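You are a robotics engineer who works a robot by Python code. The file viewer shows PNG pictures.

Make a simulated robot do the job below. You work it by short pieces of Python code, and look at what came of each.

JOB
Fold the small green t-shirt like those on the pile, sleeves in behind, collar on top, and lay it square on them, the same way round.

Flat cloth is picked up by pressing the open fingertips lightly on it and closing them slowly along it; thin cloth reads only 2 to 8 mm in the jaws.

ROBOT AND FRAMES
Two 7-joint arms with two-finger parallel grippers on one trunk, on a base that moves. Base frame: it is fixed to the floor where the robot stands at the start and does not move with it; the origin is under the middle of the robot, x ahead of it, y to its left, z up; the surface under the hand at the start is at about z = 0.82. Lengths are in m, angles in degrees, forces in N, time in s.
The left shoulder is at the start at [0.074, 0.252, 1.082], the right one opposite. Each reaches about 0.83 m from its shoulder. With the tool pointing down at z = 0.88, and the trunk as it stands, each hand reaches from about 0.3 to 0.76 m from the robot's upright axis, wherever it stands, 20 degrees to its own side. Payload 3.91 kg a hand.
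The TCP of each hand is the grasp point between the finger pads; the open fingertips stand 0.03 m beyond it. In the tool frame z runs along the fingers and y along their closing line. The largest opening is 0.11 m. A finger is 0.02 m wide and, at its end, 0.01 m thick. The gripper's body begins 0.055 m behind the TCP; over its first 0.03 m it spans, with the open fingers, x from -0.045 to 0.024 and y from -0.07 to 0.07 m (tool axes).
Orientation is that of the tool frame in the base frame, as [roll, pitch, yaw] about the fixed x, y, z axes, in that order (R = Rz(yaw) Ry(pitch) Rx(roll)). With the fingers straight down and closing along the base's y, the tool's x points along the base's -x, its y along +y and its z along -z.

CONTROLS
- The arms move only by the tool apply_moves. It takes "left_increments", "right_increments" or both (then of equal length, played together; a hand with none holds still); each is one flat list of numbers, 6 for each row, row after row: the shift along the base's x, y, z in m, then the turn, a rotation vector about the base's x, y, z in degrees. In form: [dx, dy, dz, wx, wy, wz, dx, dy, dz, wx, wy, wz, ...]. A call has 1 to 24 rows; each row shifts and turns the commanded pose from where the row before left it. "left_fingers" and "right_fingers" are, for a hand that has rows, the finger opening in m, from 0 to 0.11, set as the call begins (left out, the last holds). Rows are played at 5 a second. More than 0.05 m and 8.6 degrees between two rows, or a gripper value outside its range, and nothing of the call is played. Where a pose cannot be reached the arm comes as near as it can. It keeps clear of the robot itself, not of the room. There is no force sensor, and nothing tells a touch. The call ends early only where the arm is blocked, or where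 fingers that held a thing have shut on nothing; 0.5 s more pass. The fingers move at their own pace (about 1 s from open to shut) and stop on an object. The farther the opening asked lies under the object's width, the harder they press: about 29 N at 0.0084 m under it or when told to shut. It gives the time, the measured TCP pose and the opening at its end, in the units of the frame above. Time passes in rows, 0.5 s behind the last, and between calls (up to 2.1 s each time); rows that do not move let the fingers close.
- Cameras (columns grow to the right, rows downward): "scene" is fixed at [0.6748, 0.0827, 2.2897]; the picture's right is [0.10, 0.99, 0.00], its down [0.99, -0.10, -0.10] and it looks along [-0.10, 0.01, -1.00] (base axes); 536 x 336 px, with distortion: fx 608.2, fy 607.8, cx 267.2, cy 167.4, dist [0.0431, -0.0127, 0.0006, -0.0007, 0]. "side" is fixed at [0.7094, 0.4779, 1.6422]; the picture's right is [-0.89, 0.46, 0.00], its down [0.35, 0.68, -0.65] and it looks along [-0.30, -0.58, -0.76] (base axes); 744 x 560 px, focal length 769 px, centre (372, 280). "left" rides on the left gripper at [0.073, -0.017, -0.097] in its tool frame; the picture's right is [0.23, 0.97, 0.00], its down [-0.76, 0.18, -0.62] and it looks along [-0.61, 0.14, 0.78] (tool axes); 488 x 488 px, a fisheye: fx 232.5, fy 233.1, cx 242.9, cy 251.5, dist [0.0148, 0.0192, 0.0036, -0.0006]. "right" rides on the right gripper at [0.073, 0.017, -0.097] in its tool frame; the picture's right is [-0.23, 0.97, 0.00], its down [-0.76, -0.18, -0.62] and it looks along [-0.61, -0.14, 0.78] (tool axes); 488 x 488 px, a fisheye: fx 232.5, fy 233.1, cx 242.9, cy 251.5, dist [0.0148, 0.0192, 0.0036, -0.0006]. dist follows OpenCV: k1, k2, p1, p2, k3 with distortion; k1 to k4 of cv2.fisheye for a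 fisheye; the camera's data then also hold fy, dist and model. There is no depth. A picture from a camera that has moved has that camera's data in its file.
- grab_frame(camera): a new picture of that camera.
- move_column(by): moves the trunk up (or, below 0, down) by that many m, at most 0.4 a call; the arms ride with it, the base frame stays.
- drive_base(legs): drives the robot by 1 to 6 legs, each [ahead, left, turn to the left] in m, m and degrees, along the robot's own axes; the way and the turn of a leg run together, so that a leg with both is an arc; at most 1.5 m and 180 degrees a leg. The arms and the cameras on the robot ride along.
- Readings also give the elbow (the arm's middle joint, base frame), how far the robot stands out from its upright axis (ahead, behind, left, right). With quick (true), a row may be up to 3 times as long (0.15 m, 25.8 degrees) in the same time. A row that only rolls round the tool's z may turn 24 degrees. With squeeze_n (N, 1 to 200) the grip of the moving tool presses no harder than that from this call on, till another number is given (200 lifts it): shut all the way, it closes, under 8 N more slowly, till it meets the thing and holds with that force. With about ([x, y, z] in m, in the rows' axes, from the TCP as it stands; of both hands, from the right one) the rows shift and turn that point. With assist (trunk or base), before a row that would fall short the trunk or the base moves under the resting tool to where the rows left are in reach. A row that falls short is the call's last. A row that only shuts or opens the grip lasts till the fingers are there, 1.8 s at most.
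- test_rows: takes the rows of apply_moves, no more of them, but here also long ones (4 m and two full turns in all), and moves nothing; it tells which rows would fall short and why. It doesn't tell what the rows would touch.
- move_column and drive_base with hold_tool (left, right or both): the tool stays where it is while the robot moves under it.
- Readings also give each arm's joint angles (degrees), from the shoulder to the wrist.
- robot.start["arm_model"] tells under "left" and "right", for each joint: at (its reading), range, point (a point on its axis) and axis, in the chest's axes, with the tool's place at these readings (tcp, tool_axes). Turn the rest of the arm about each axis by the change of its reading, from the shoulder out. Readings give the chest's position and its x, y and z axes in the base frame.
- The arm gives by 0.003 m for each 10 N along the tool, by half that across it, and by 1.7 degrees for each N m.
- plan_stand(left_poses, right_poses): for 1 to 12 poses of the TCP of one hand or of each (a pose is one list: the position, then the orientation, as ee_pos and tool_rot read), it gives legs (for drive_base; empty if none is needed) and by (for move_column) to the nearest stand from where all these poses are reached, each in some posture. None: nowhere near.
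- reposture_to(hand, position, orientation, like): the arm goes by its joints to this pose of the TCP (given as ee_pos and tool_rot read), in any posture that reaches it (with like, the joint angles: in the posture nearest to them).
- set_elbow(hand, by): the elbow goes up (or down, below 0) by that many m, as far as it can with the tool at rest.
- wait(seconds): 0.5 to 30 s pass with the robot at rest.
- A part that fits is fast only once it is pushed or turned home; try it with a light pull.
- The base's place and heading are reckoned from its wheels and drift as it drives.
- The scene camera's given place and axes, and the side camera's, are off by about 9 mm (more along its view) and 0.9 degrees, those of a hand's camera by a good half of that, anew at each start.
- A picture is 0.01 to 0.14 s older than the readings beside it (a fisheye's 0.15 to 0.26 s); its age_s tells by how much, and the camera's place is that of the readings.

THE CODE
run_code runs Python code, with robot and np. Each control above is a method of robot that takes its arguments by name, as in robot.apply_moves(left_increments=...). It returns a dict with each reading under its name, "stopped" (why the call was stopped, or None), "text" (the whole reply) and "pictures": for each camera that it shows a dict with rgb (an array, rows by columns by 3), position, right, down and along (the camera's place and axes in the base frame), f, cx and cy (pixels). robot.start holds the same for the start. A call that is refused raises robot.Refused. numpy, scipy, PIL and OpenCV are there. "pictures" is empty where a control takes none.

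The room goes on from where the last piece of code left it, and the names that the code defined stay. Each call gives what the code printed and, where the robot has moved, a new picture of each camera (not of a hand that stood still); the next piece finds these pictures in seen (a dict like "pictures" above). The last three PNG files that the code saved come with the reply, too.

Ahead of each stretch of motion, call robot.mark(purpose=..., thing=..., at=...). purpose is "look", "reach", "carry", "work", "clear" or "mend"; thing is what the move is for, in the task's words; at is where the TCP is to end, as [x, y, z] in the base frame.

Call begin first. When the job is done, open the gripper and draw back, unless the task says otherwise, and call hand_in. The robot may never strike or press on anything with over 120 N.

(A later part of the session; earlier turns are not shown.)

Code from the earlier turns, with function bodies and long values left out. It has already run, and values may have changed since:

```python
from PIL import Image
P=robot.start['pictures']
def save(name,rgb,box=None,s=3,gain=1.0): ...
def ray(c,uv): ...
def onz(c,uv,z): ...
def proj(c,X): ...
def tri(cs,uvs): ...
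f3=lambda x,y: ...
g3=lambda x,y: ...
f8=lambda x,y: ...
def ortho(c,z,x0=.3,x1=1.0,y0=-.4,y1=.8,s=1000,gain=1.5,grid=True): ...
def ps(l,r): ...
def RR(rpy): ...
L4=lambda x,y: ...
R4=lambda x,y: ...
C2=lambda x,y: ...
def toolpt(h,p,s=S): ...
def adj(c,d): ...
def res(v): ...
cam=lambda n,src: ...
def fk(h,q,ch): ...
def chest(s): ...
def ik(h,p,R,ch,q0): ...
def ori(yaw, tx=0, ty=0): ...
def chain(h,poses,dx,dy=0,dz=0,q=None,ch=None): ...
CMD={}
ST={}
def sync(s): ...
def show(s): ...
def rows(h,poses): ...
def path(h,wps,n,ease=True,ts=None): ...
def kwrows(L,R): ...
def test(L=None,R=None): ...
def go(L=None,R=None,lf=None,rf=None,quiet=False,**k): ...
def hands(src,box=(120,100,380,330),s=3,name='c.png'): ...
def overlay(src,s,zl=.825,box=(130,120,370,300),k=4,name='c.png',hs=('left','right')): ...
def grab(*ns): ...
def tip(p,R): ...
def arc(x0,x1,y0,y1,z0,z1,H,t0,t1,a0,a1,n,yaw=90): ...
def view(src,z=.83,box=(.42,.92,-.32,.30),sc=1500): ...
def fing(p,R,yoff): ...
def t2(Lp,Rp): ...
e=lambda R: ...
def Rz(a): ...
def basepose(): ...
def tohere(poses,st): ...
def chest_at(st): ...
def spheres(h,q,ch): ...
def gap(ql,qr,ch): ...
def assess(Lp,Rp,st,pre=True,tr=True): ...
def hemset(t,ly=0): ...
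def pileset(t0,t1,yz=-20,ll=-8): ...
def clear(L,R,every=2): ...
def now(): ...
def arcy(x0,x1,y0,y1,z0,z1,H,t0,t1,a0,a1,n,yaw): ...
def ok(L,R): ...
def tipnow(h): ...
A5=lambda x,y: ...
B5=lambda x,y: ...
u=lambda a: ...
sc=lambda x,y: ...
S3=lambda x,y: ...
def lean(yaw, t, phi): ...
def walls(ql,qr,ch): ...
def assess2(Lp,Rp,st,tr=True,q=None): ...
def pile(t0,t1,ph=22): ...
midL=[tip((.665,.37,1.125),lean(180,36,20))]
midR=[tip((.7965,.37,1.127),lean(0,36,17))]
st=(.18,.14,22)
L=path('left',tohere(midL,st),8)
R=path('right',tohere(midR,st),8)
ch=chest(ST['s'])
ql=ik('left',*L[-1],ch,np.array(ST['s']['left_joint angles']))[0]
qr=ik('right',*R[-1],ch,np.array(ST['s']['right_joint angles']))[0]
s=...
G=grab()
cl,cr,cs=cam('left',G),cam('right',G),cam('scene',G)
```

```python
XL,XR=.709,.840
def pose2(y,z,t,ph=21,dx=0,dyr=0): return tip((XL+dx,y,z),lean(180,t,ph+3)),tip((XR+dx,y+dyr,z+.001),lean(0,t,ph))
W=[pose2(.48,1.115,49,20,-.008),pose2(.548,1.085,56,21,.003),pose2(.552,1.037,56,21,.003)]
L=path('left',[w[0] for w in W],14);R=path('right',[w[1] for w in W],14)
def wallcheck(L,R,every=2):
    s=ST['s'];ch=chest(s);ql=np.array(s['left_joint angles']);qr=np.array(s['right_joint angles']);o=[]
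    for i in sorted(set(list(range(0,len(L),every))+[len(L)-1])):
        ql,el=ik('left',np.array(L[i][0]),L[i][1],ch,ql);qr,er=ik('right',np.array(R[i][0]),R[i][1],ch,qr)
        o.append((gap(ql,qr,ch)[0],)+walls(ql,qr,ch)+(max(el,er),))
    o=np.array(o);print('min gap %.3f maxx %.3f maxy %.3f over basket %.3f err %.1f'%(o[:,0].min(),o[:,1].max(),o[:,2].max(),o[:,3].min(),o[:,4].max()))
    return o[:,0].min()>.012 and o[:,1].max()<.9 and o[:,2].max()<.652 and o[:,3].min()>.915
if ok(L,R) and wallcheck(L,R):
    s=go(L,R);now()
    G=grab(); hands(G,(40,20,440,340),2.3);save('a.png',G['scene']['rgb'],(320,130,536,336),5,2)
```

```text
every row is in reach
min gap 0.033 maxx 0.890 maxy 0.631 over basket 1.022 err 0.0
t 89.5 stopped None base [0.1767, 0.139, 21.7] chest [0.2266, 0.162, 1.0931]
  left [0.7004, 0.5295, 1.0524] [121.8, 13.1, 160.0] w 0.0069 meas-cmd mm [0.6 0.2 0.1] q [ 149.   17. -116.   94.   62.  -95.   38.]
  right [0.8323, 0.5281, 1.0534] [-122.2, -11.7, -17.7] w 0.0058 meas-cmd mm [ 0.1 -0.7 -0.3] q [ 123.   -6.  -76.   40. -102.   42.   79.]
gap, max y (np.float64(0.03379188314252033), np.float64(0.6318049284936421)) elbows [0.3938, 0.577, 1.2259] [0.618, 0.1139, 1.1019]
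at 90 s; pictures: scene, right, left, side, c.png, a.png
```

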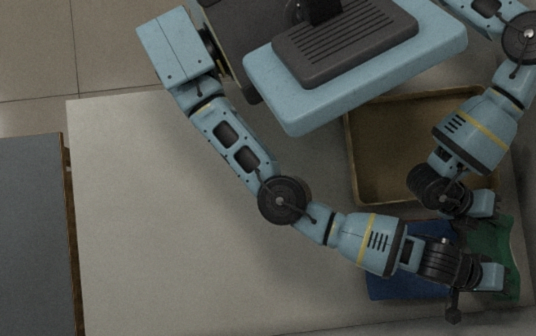

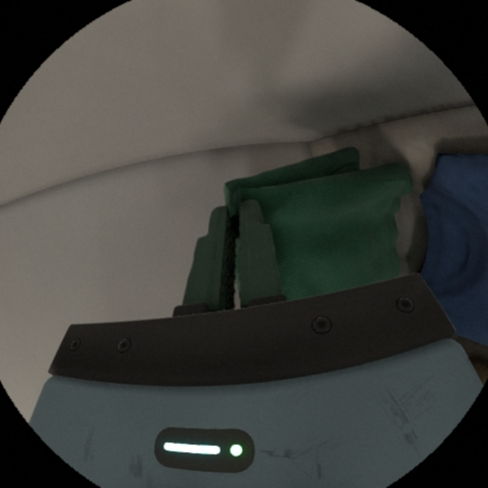

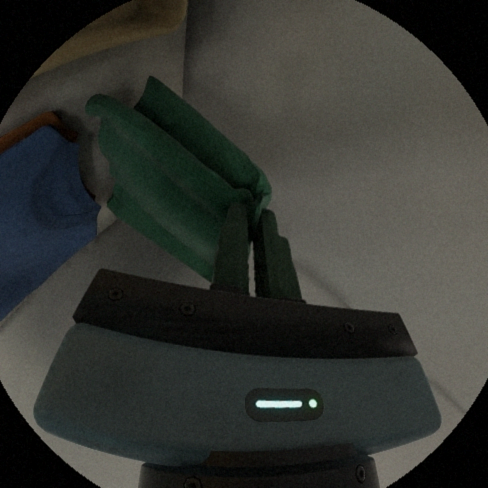

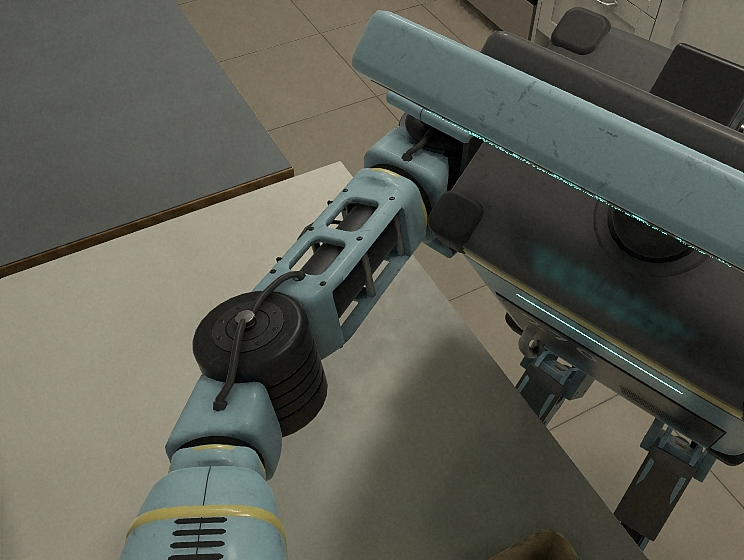

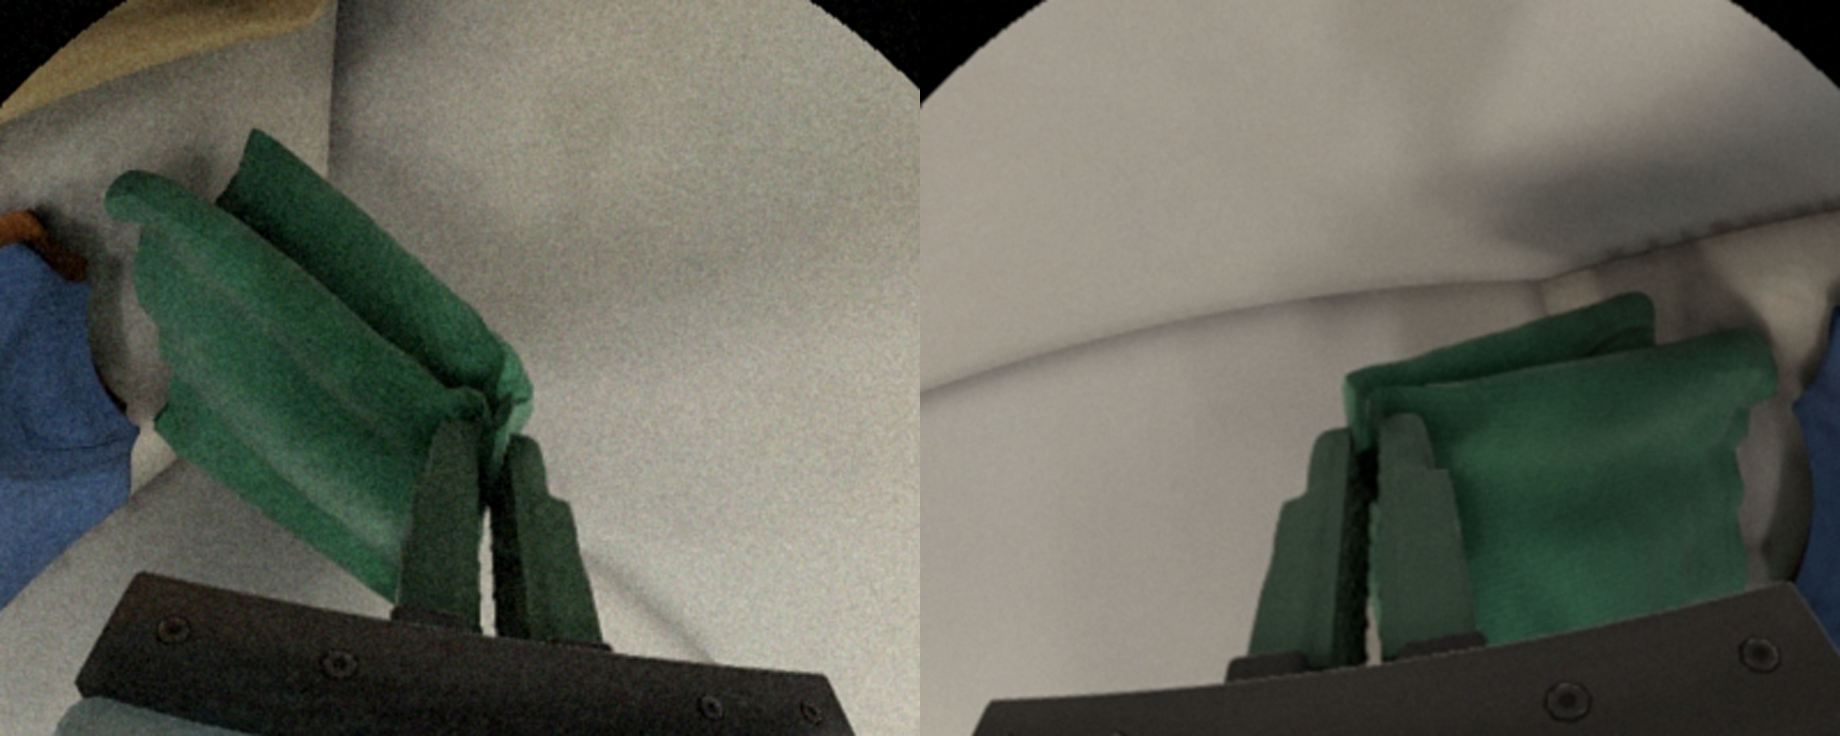

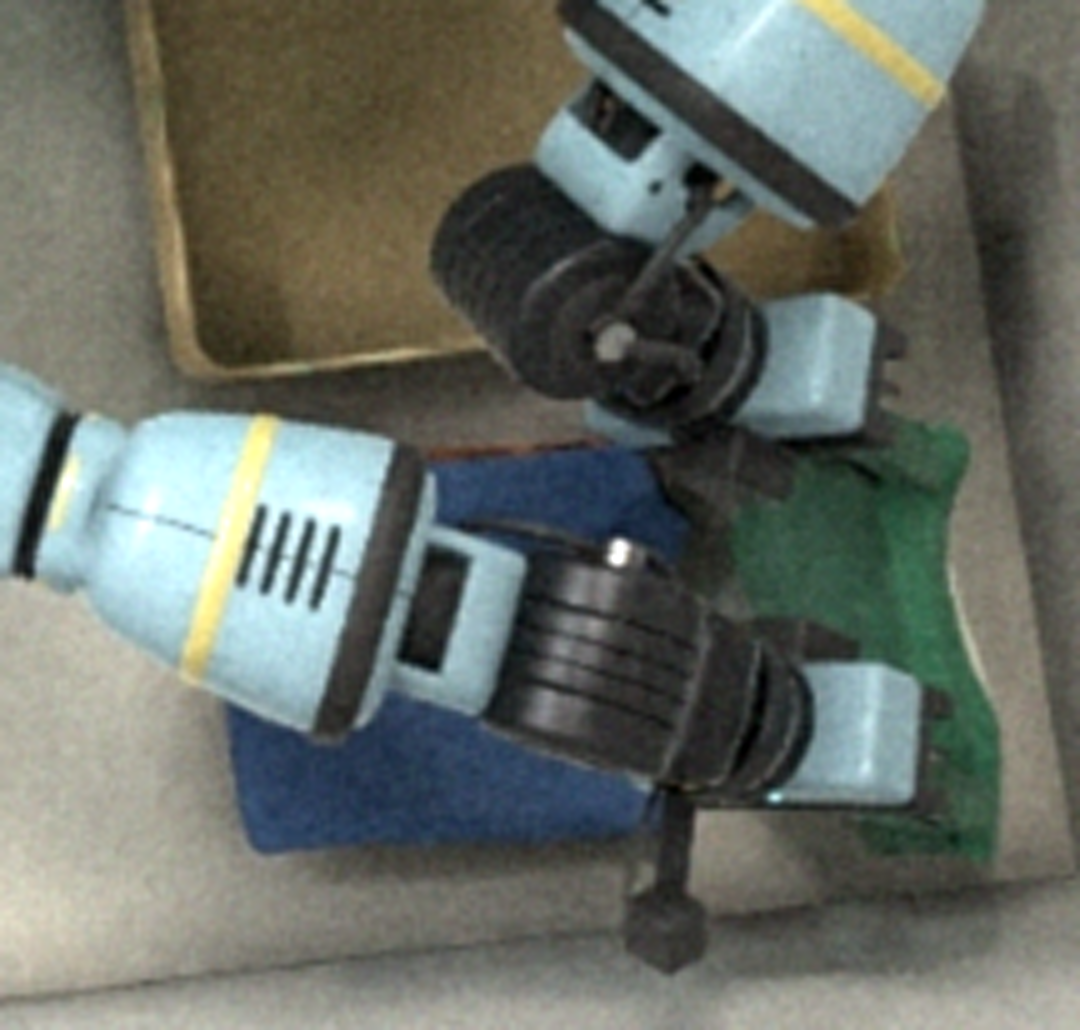

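```python
W=[pose2(.49,1.03,55,21,.003),pose2(.43,1.005,53,21,.002)]
L=path('left',[w[0] for w in W],9);R=path('right',[w[1] for w in W],9)
if ok(L,R) and wallcheck(L,R):
    s=go(L,R);now()
    G=grab(); hands(G,(40,20,440,340),2.3);save('a.png',G['scene']['rgb'],(320,130,536,336),5,2)
```

```text
every row is in reach
min gap 0.035 maxx 0.890 maxy 0.627 over basket 0.996 err 0.0
t 94.3 stopped None base [0.1767, 0.139, 21.7] chest [0.2264, 0.162, 1.0944]
  left [0.6988, 0.4072, 1.0218] [124.4, 14.2, 160.6] w 0.007 meas-cmd mm [ 0.  -0.9  0.3] q [ 145.    2. -112.   90.   67. -101.   49.]
  right [0.8308, 0.4065, 1.0229] [-125.2, -12.4, -17.0] w 0.0058 meas-cmd mm [-0.4 -1.1  0. ] q [ 120.   20.  -80.   76. -109.   45.   94.]
gap, max y (np.float64(0.035161897888196104), np.float64(0.5568564585104996)) elbows [0.44, 0.502, 1.2131] [0.668, -0.025, 1.0828]
at 94 s; pictures: scene, right, left, side, c.png, a.png
```

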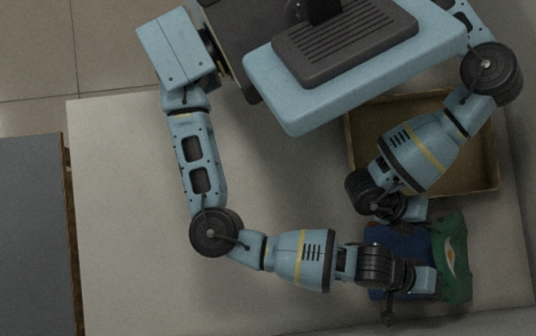

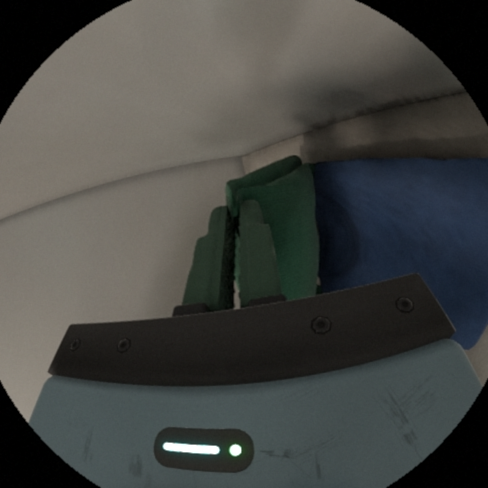

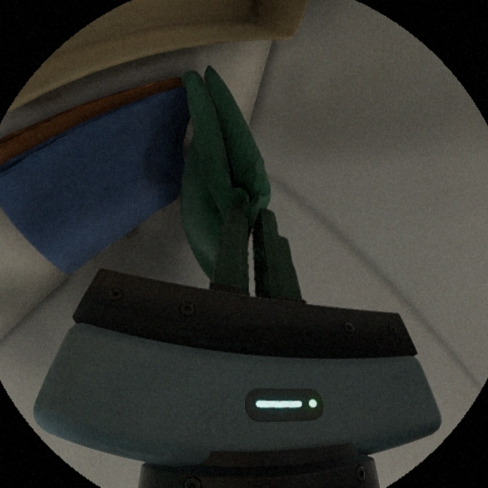

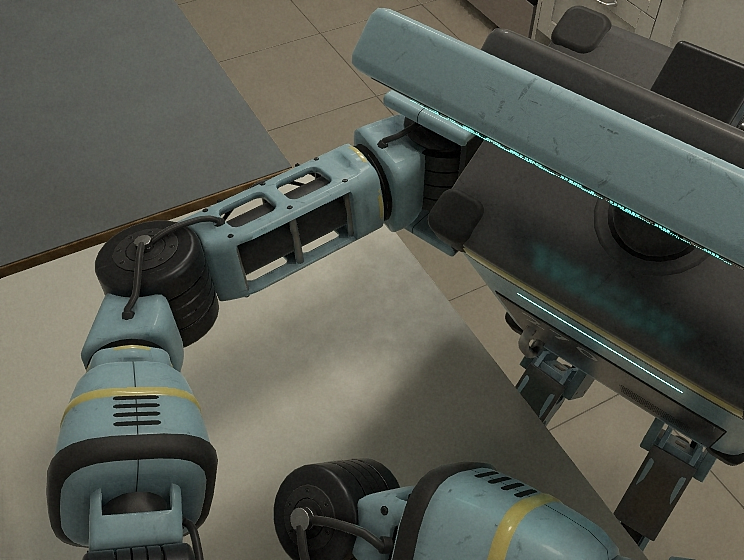

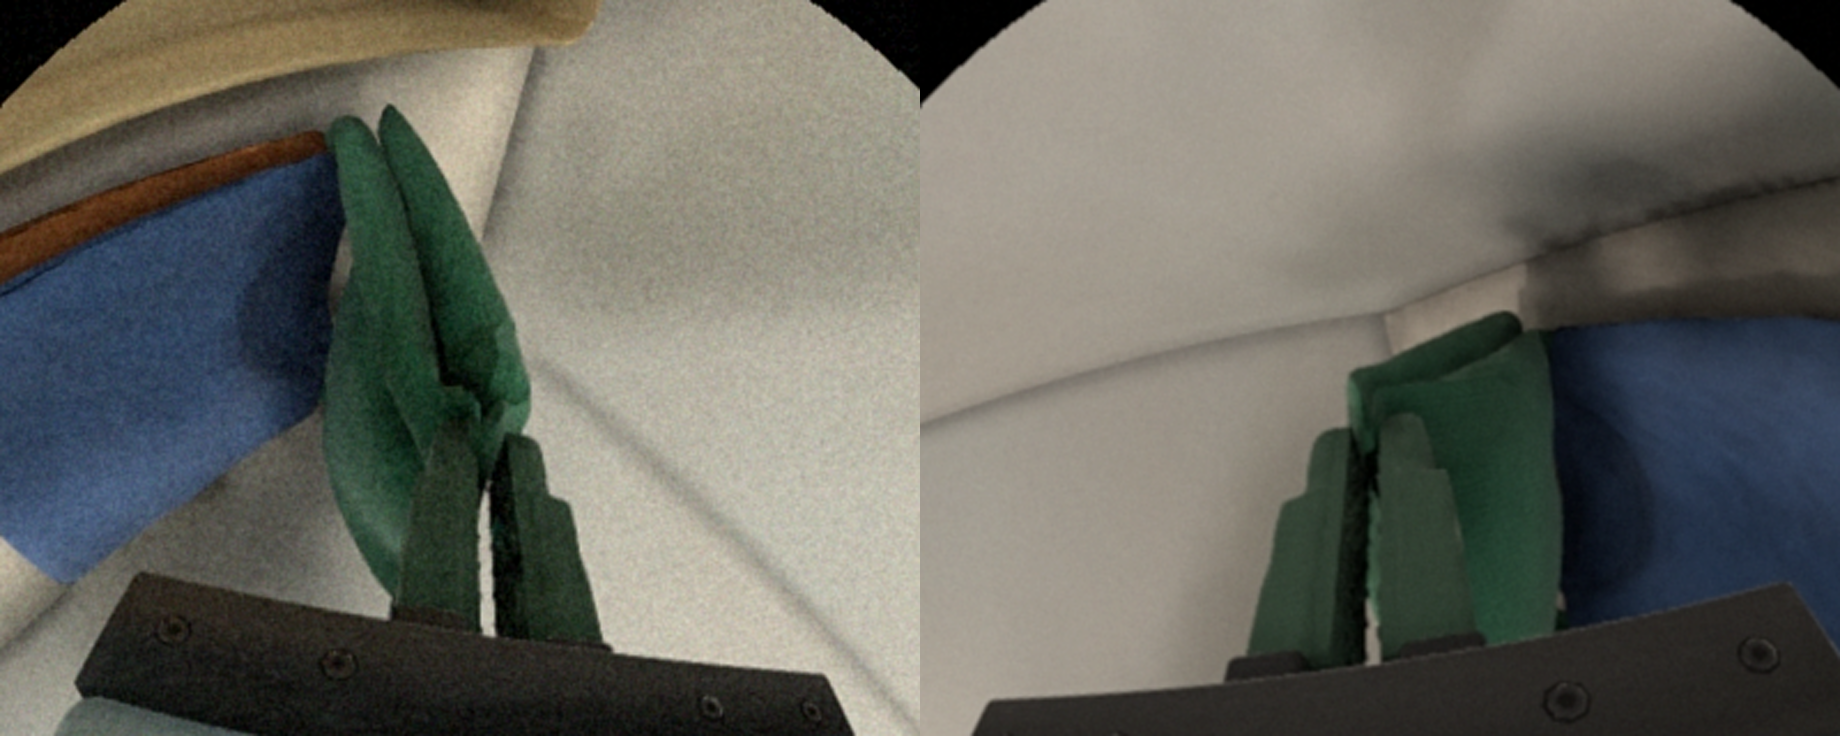

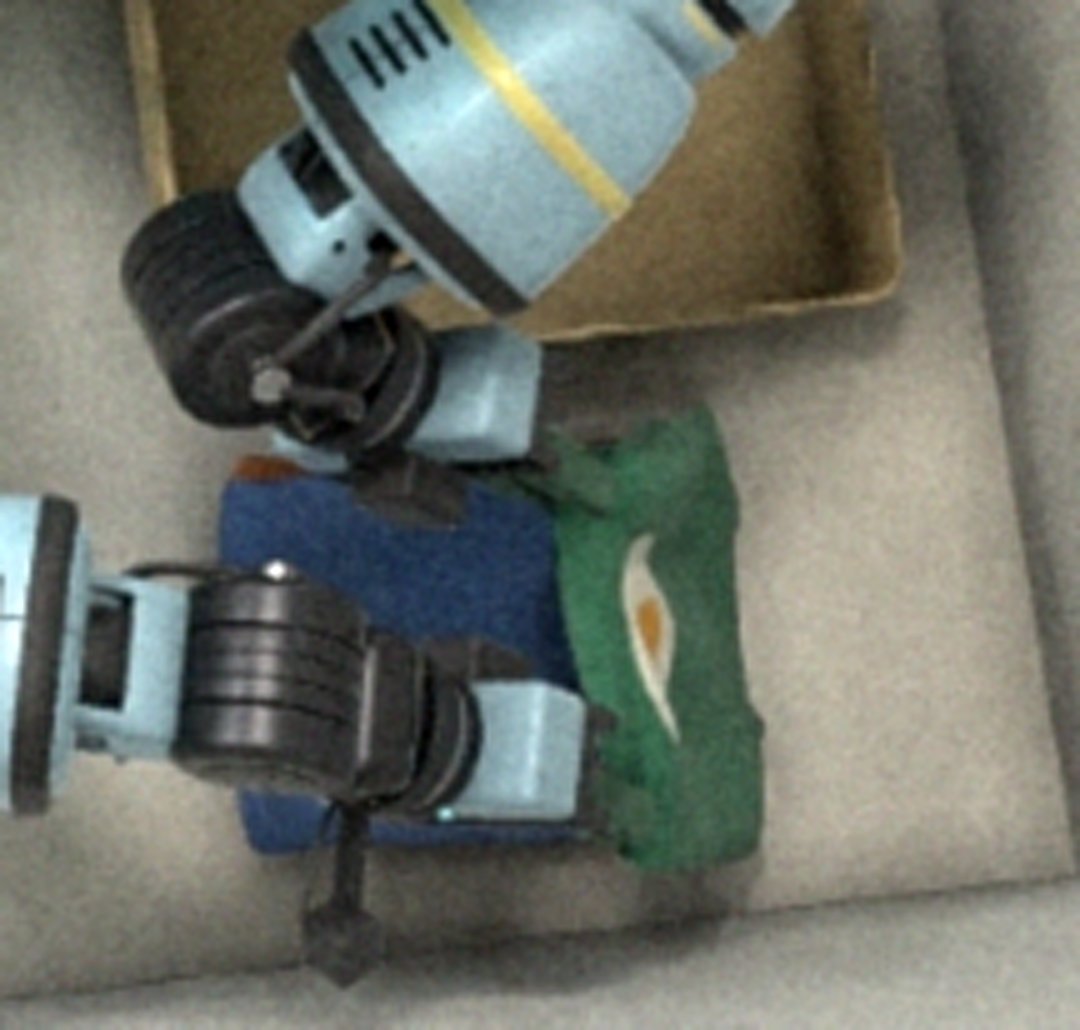

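```python
W=[pose2(.380,.980,49,21,.002),pose2(.340,.936,43,20.5,.001),pose2(.319,.892,39,20,.0)]
L=path('left',[w[0] for w in W],11);R=path('right',[w[1] for w in W],11)
def pv(G):
    Image.fromarray(np.hstack([ortho(cam('scene',P),.862,.64,.93,.24,.56,s=3000,gain=2),ortho(cam('scene',G),.88,.64,.93,.24,.56,s=3000,gain=2)])).save('a.png')
if ok(L,R) and wallcheck(L,R):
    s=go(L,R);now()
    G=grab(); hands(G,(40,20,440,340),2.3);pv(G)
```

```text
every row is in reach
min gap 0.035 maxx 0.889 maxy 0.552 over basket 0.937 err 0.0
t 99.5 stopped None base [0.1767, 0.139, 21.7] chest [0.2264, 0.162, 1.0945]
  left [0.6975, 0.301, 0.9142] [138.4, 17.5, 164.8] w 0.0067 meas-cmd mm [ 0.2 -0.6  0.7] q [ 132.   -9. -108.   82.   68.  -97.   61.]
  right [0.8295, 0.3007, 0.9147] [-139.1, -15.3, -12.8] w 0.0058 meas-cmd mm [-0.2 -0.6 -0.2] q [ 114.   34.  -86.   89. -110.   50.   90.]
gap, max y (np.float64(0.03506316356723163), np.float64(0.5008346122099954)) elbows [0.475, 0.4459, 1.1389] [0.6669, -0.1049, 1.0531]
at 100 s; pictures: scene, right, left, side, c.png, a.png
```

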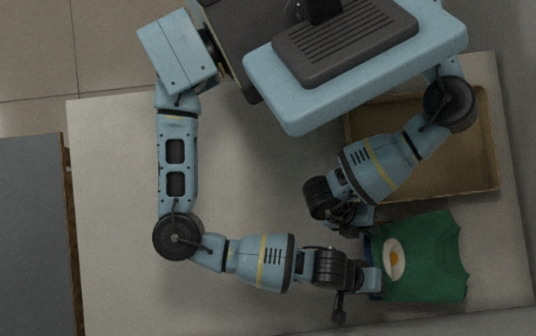

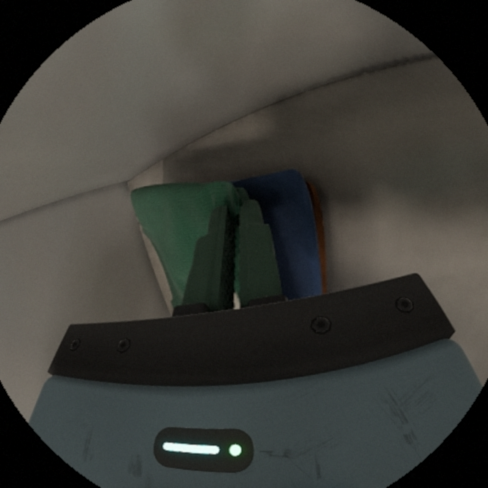

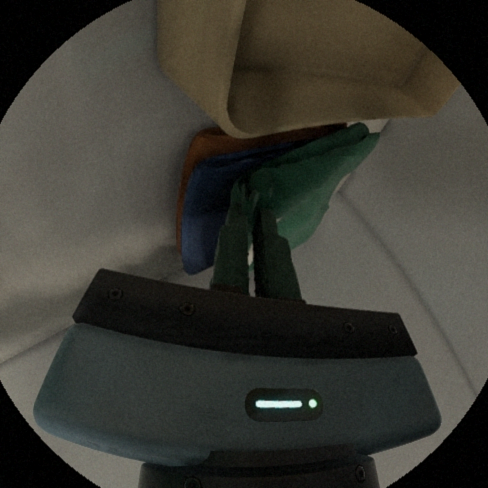

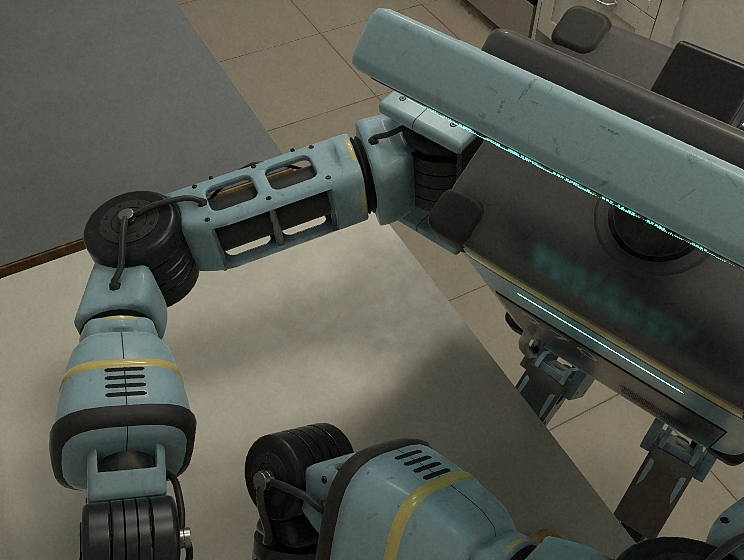

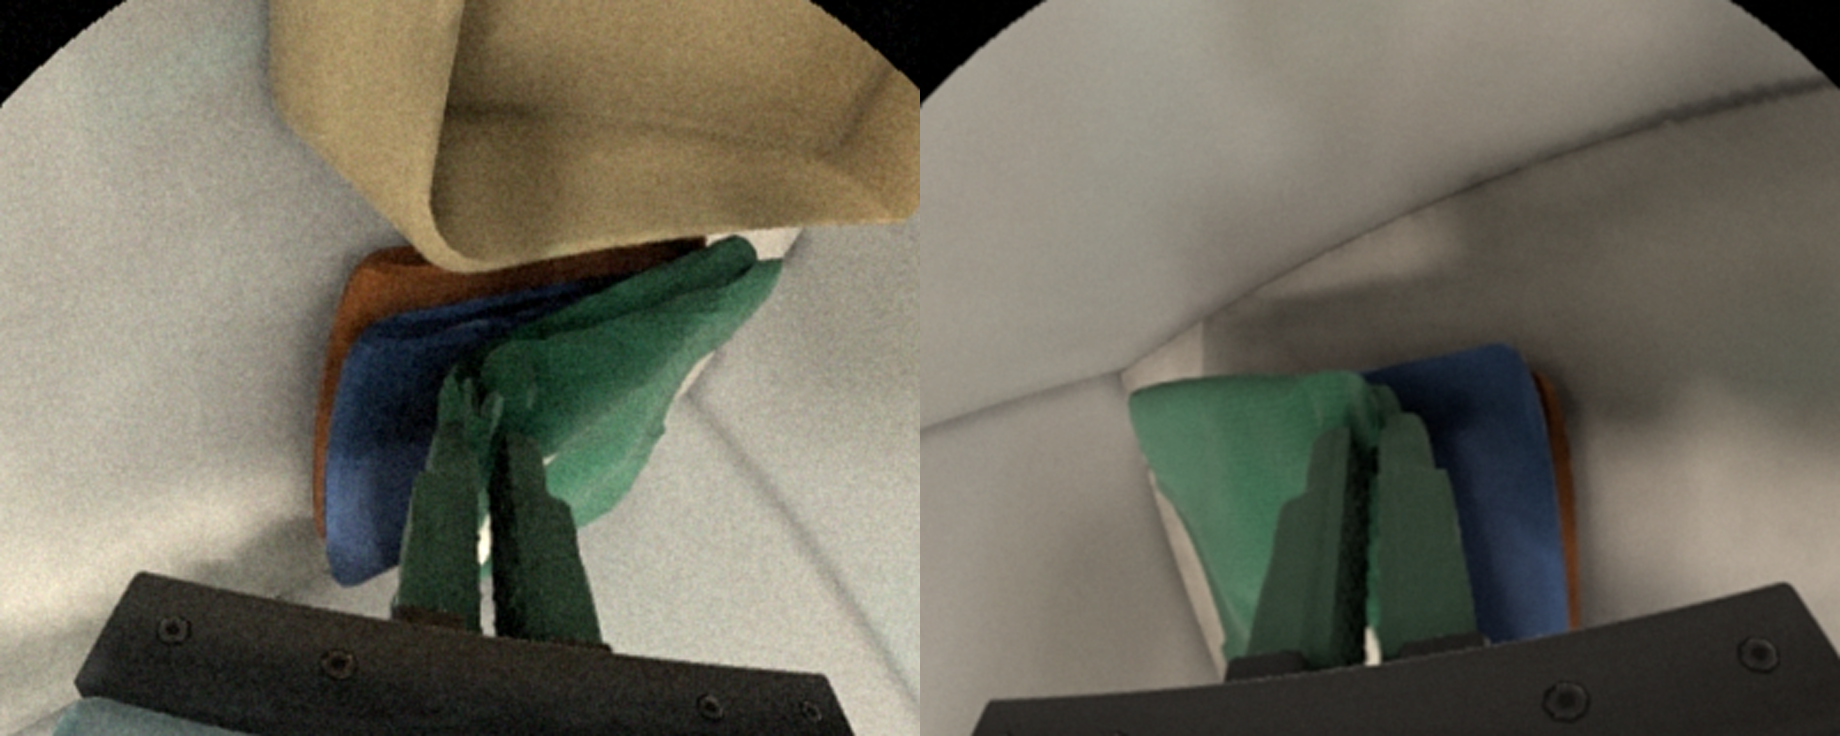

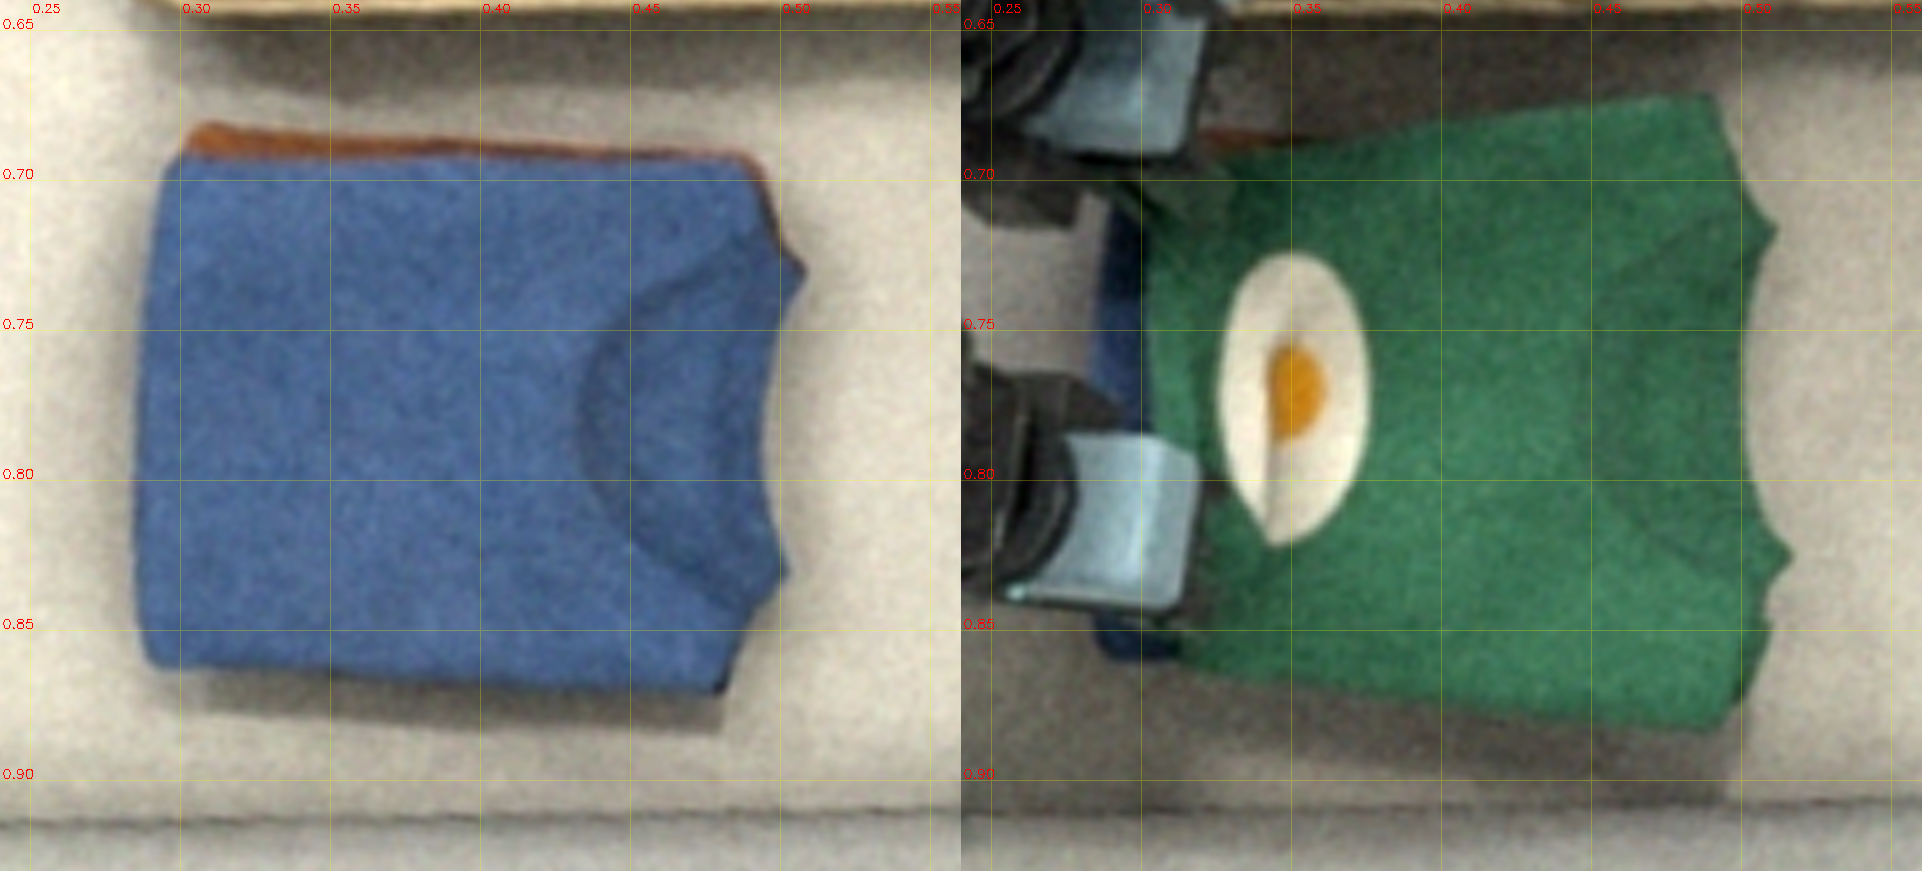

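```python
W=[pose2(.307,.8815,39,20,.002)]
L=path('left',[w[0] for w in W],4);R=path('right',[w[1] for w in W],4)
if ok(L,R) and wallcheck(L,R):
    s=go(L,R)
    G=grab(); hands(G,(40,20,440,340),2.3);pv(G)
```

```text
every row is in reach
min gap 0.035 maxx 0.891 maxy 0.500 over basket 0.934 err 0.0
t 100.6 stopped None base [0.1767, 0.1391, 21.7] chest [0.2261, 0.1622, 1.0945]
  left [0.6995, 0.2893, 0.9036] [138.6, 17.5, 165.0] w 0.007 meas-cmd mm [ 0.2 -0.3  0.6] q [ 131.  -11. -109.   80.   67.  -97.   61.]
  right [0.8314, 0.2885, 0.9051] [-138.9, -15.3, -12.9] w 0.0058 meas-cmd mm [-0.3 -0.8  0.7] q [ 113.   36.  -86.   90. -111.   48.   89.]
at 101 s; pictures: scene, right, left, side, c.png, a.png
```

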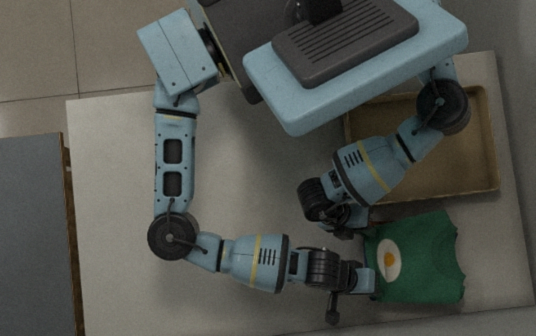

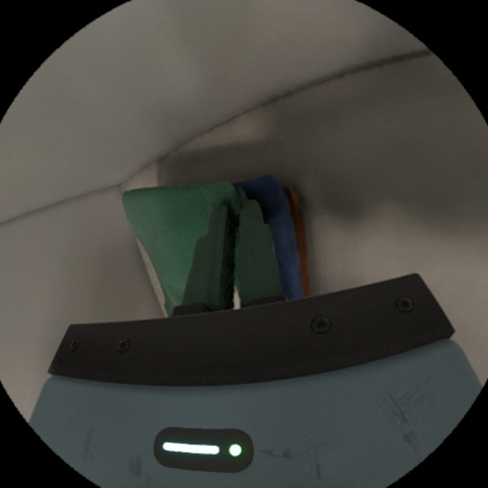

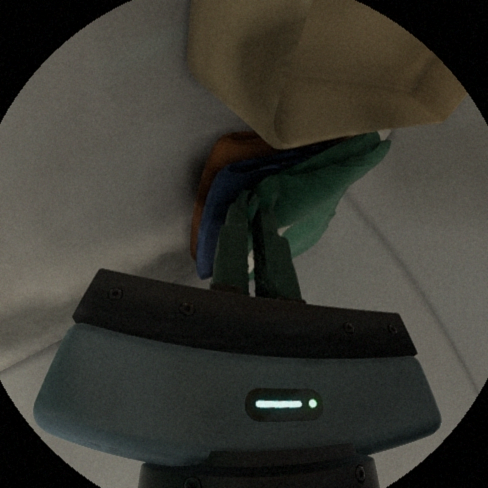

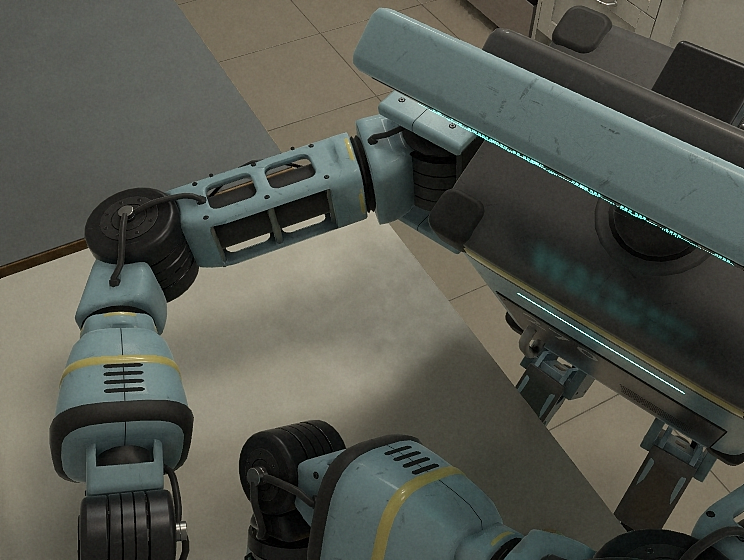

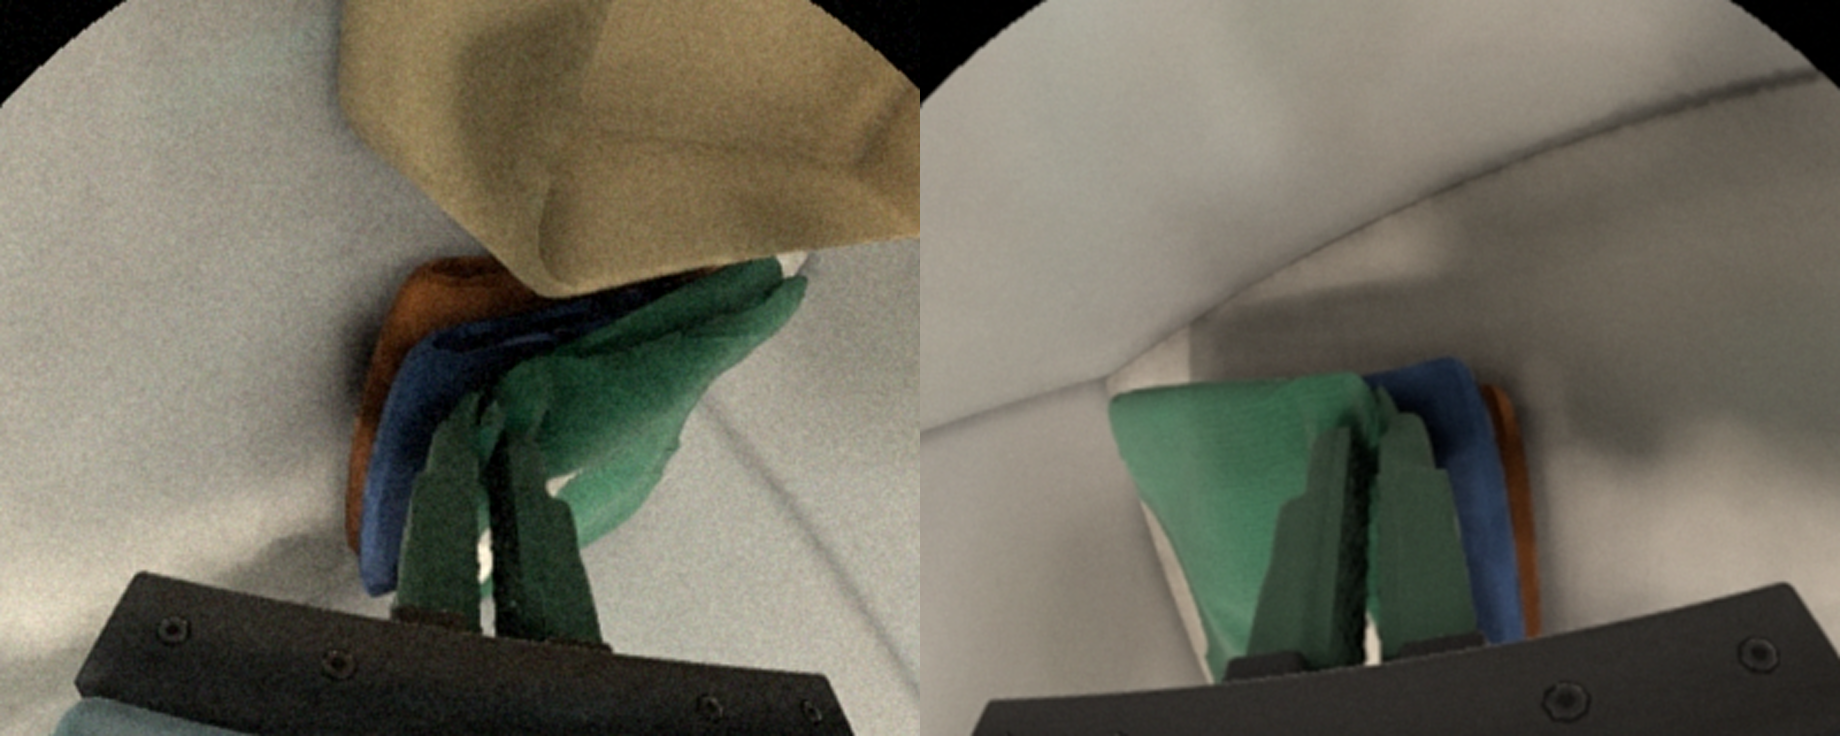

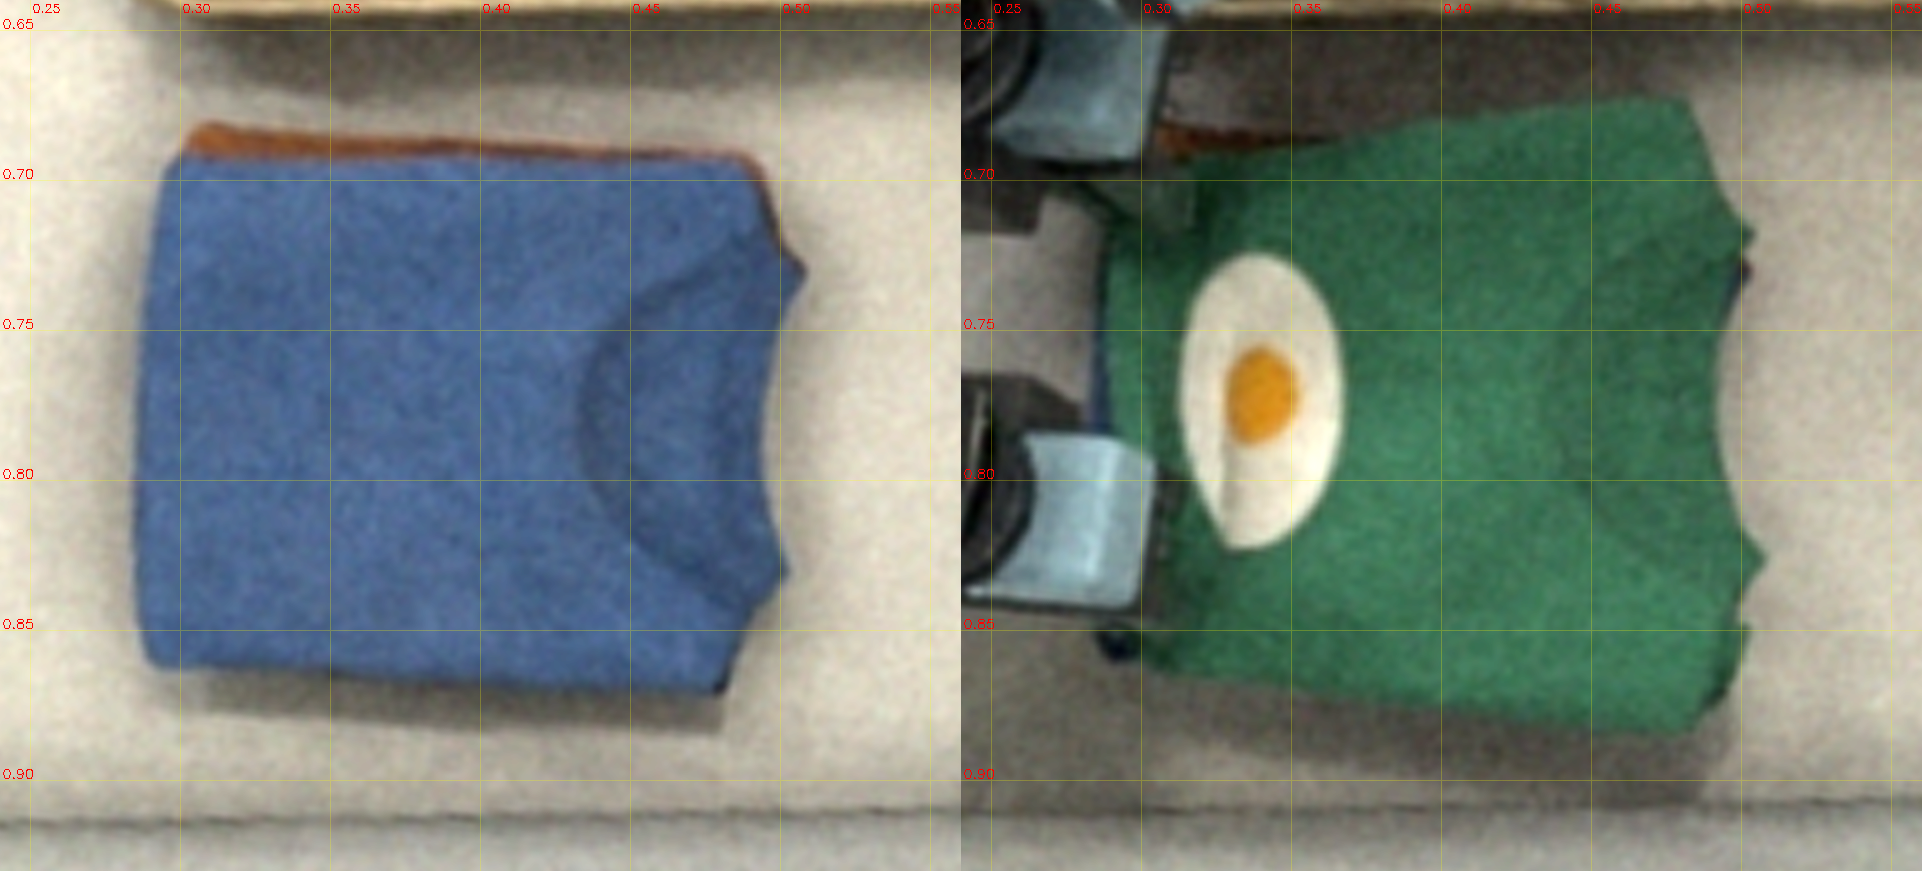

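```python
robot.mark(purpose='clear',thing='folded green t-shirt on the pile',at=[0.69,0.30,1.0])
W=[pose2(.305,.887,38,20,.001),pose2(.293,.905,34,20,-.005),pose2(.295,.935,27,20,-.012),pose2(.315,.985,20,20,-.02)]
T=[0,.3,.55,.75,1]
L=path('left',[w[0] for w in W],10,ts=T,ease=False);R=path('right',[w[1] for w in W],10,ts=T,ease=False)
if ok(L,R) and wallcheck(L,R):
    s=go(L,R,lf=.028,rf=.028)
    G=grab(); hands(G,(40,20,440,340),2.3);pv(G)
```

```text
every row is in reach
min gap 0.035 maxx 0.891 maxy 0.568 over basket 0.955 err 0.0
t 103.1 stopped None base [0.1767, 0.1391, 21.7] chest [0.2264, 0.1621, 1.093]
  left [0.6773, 0.305, 1.0114] [158.4, 21.5, 171.6] w 0.0281 meas-cmd mm [ 0.  -0.6  0.5] q [138.   3. -93.  91.  78. -95.  60.]
  right [0.8092, 0.305, 1.0127] [-158.7, -18.6, -7.3] w 0.0279 meas-cmd mm [-0.5 -0.4  0.2] q [ 130.   24.  -87.   83. -100.   76.   86.]
at 103 s; pictures: scene, right, left, side, c.png, a.png
```

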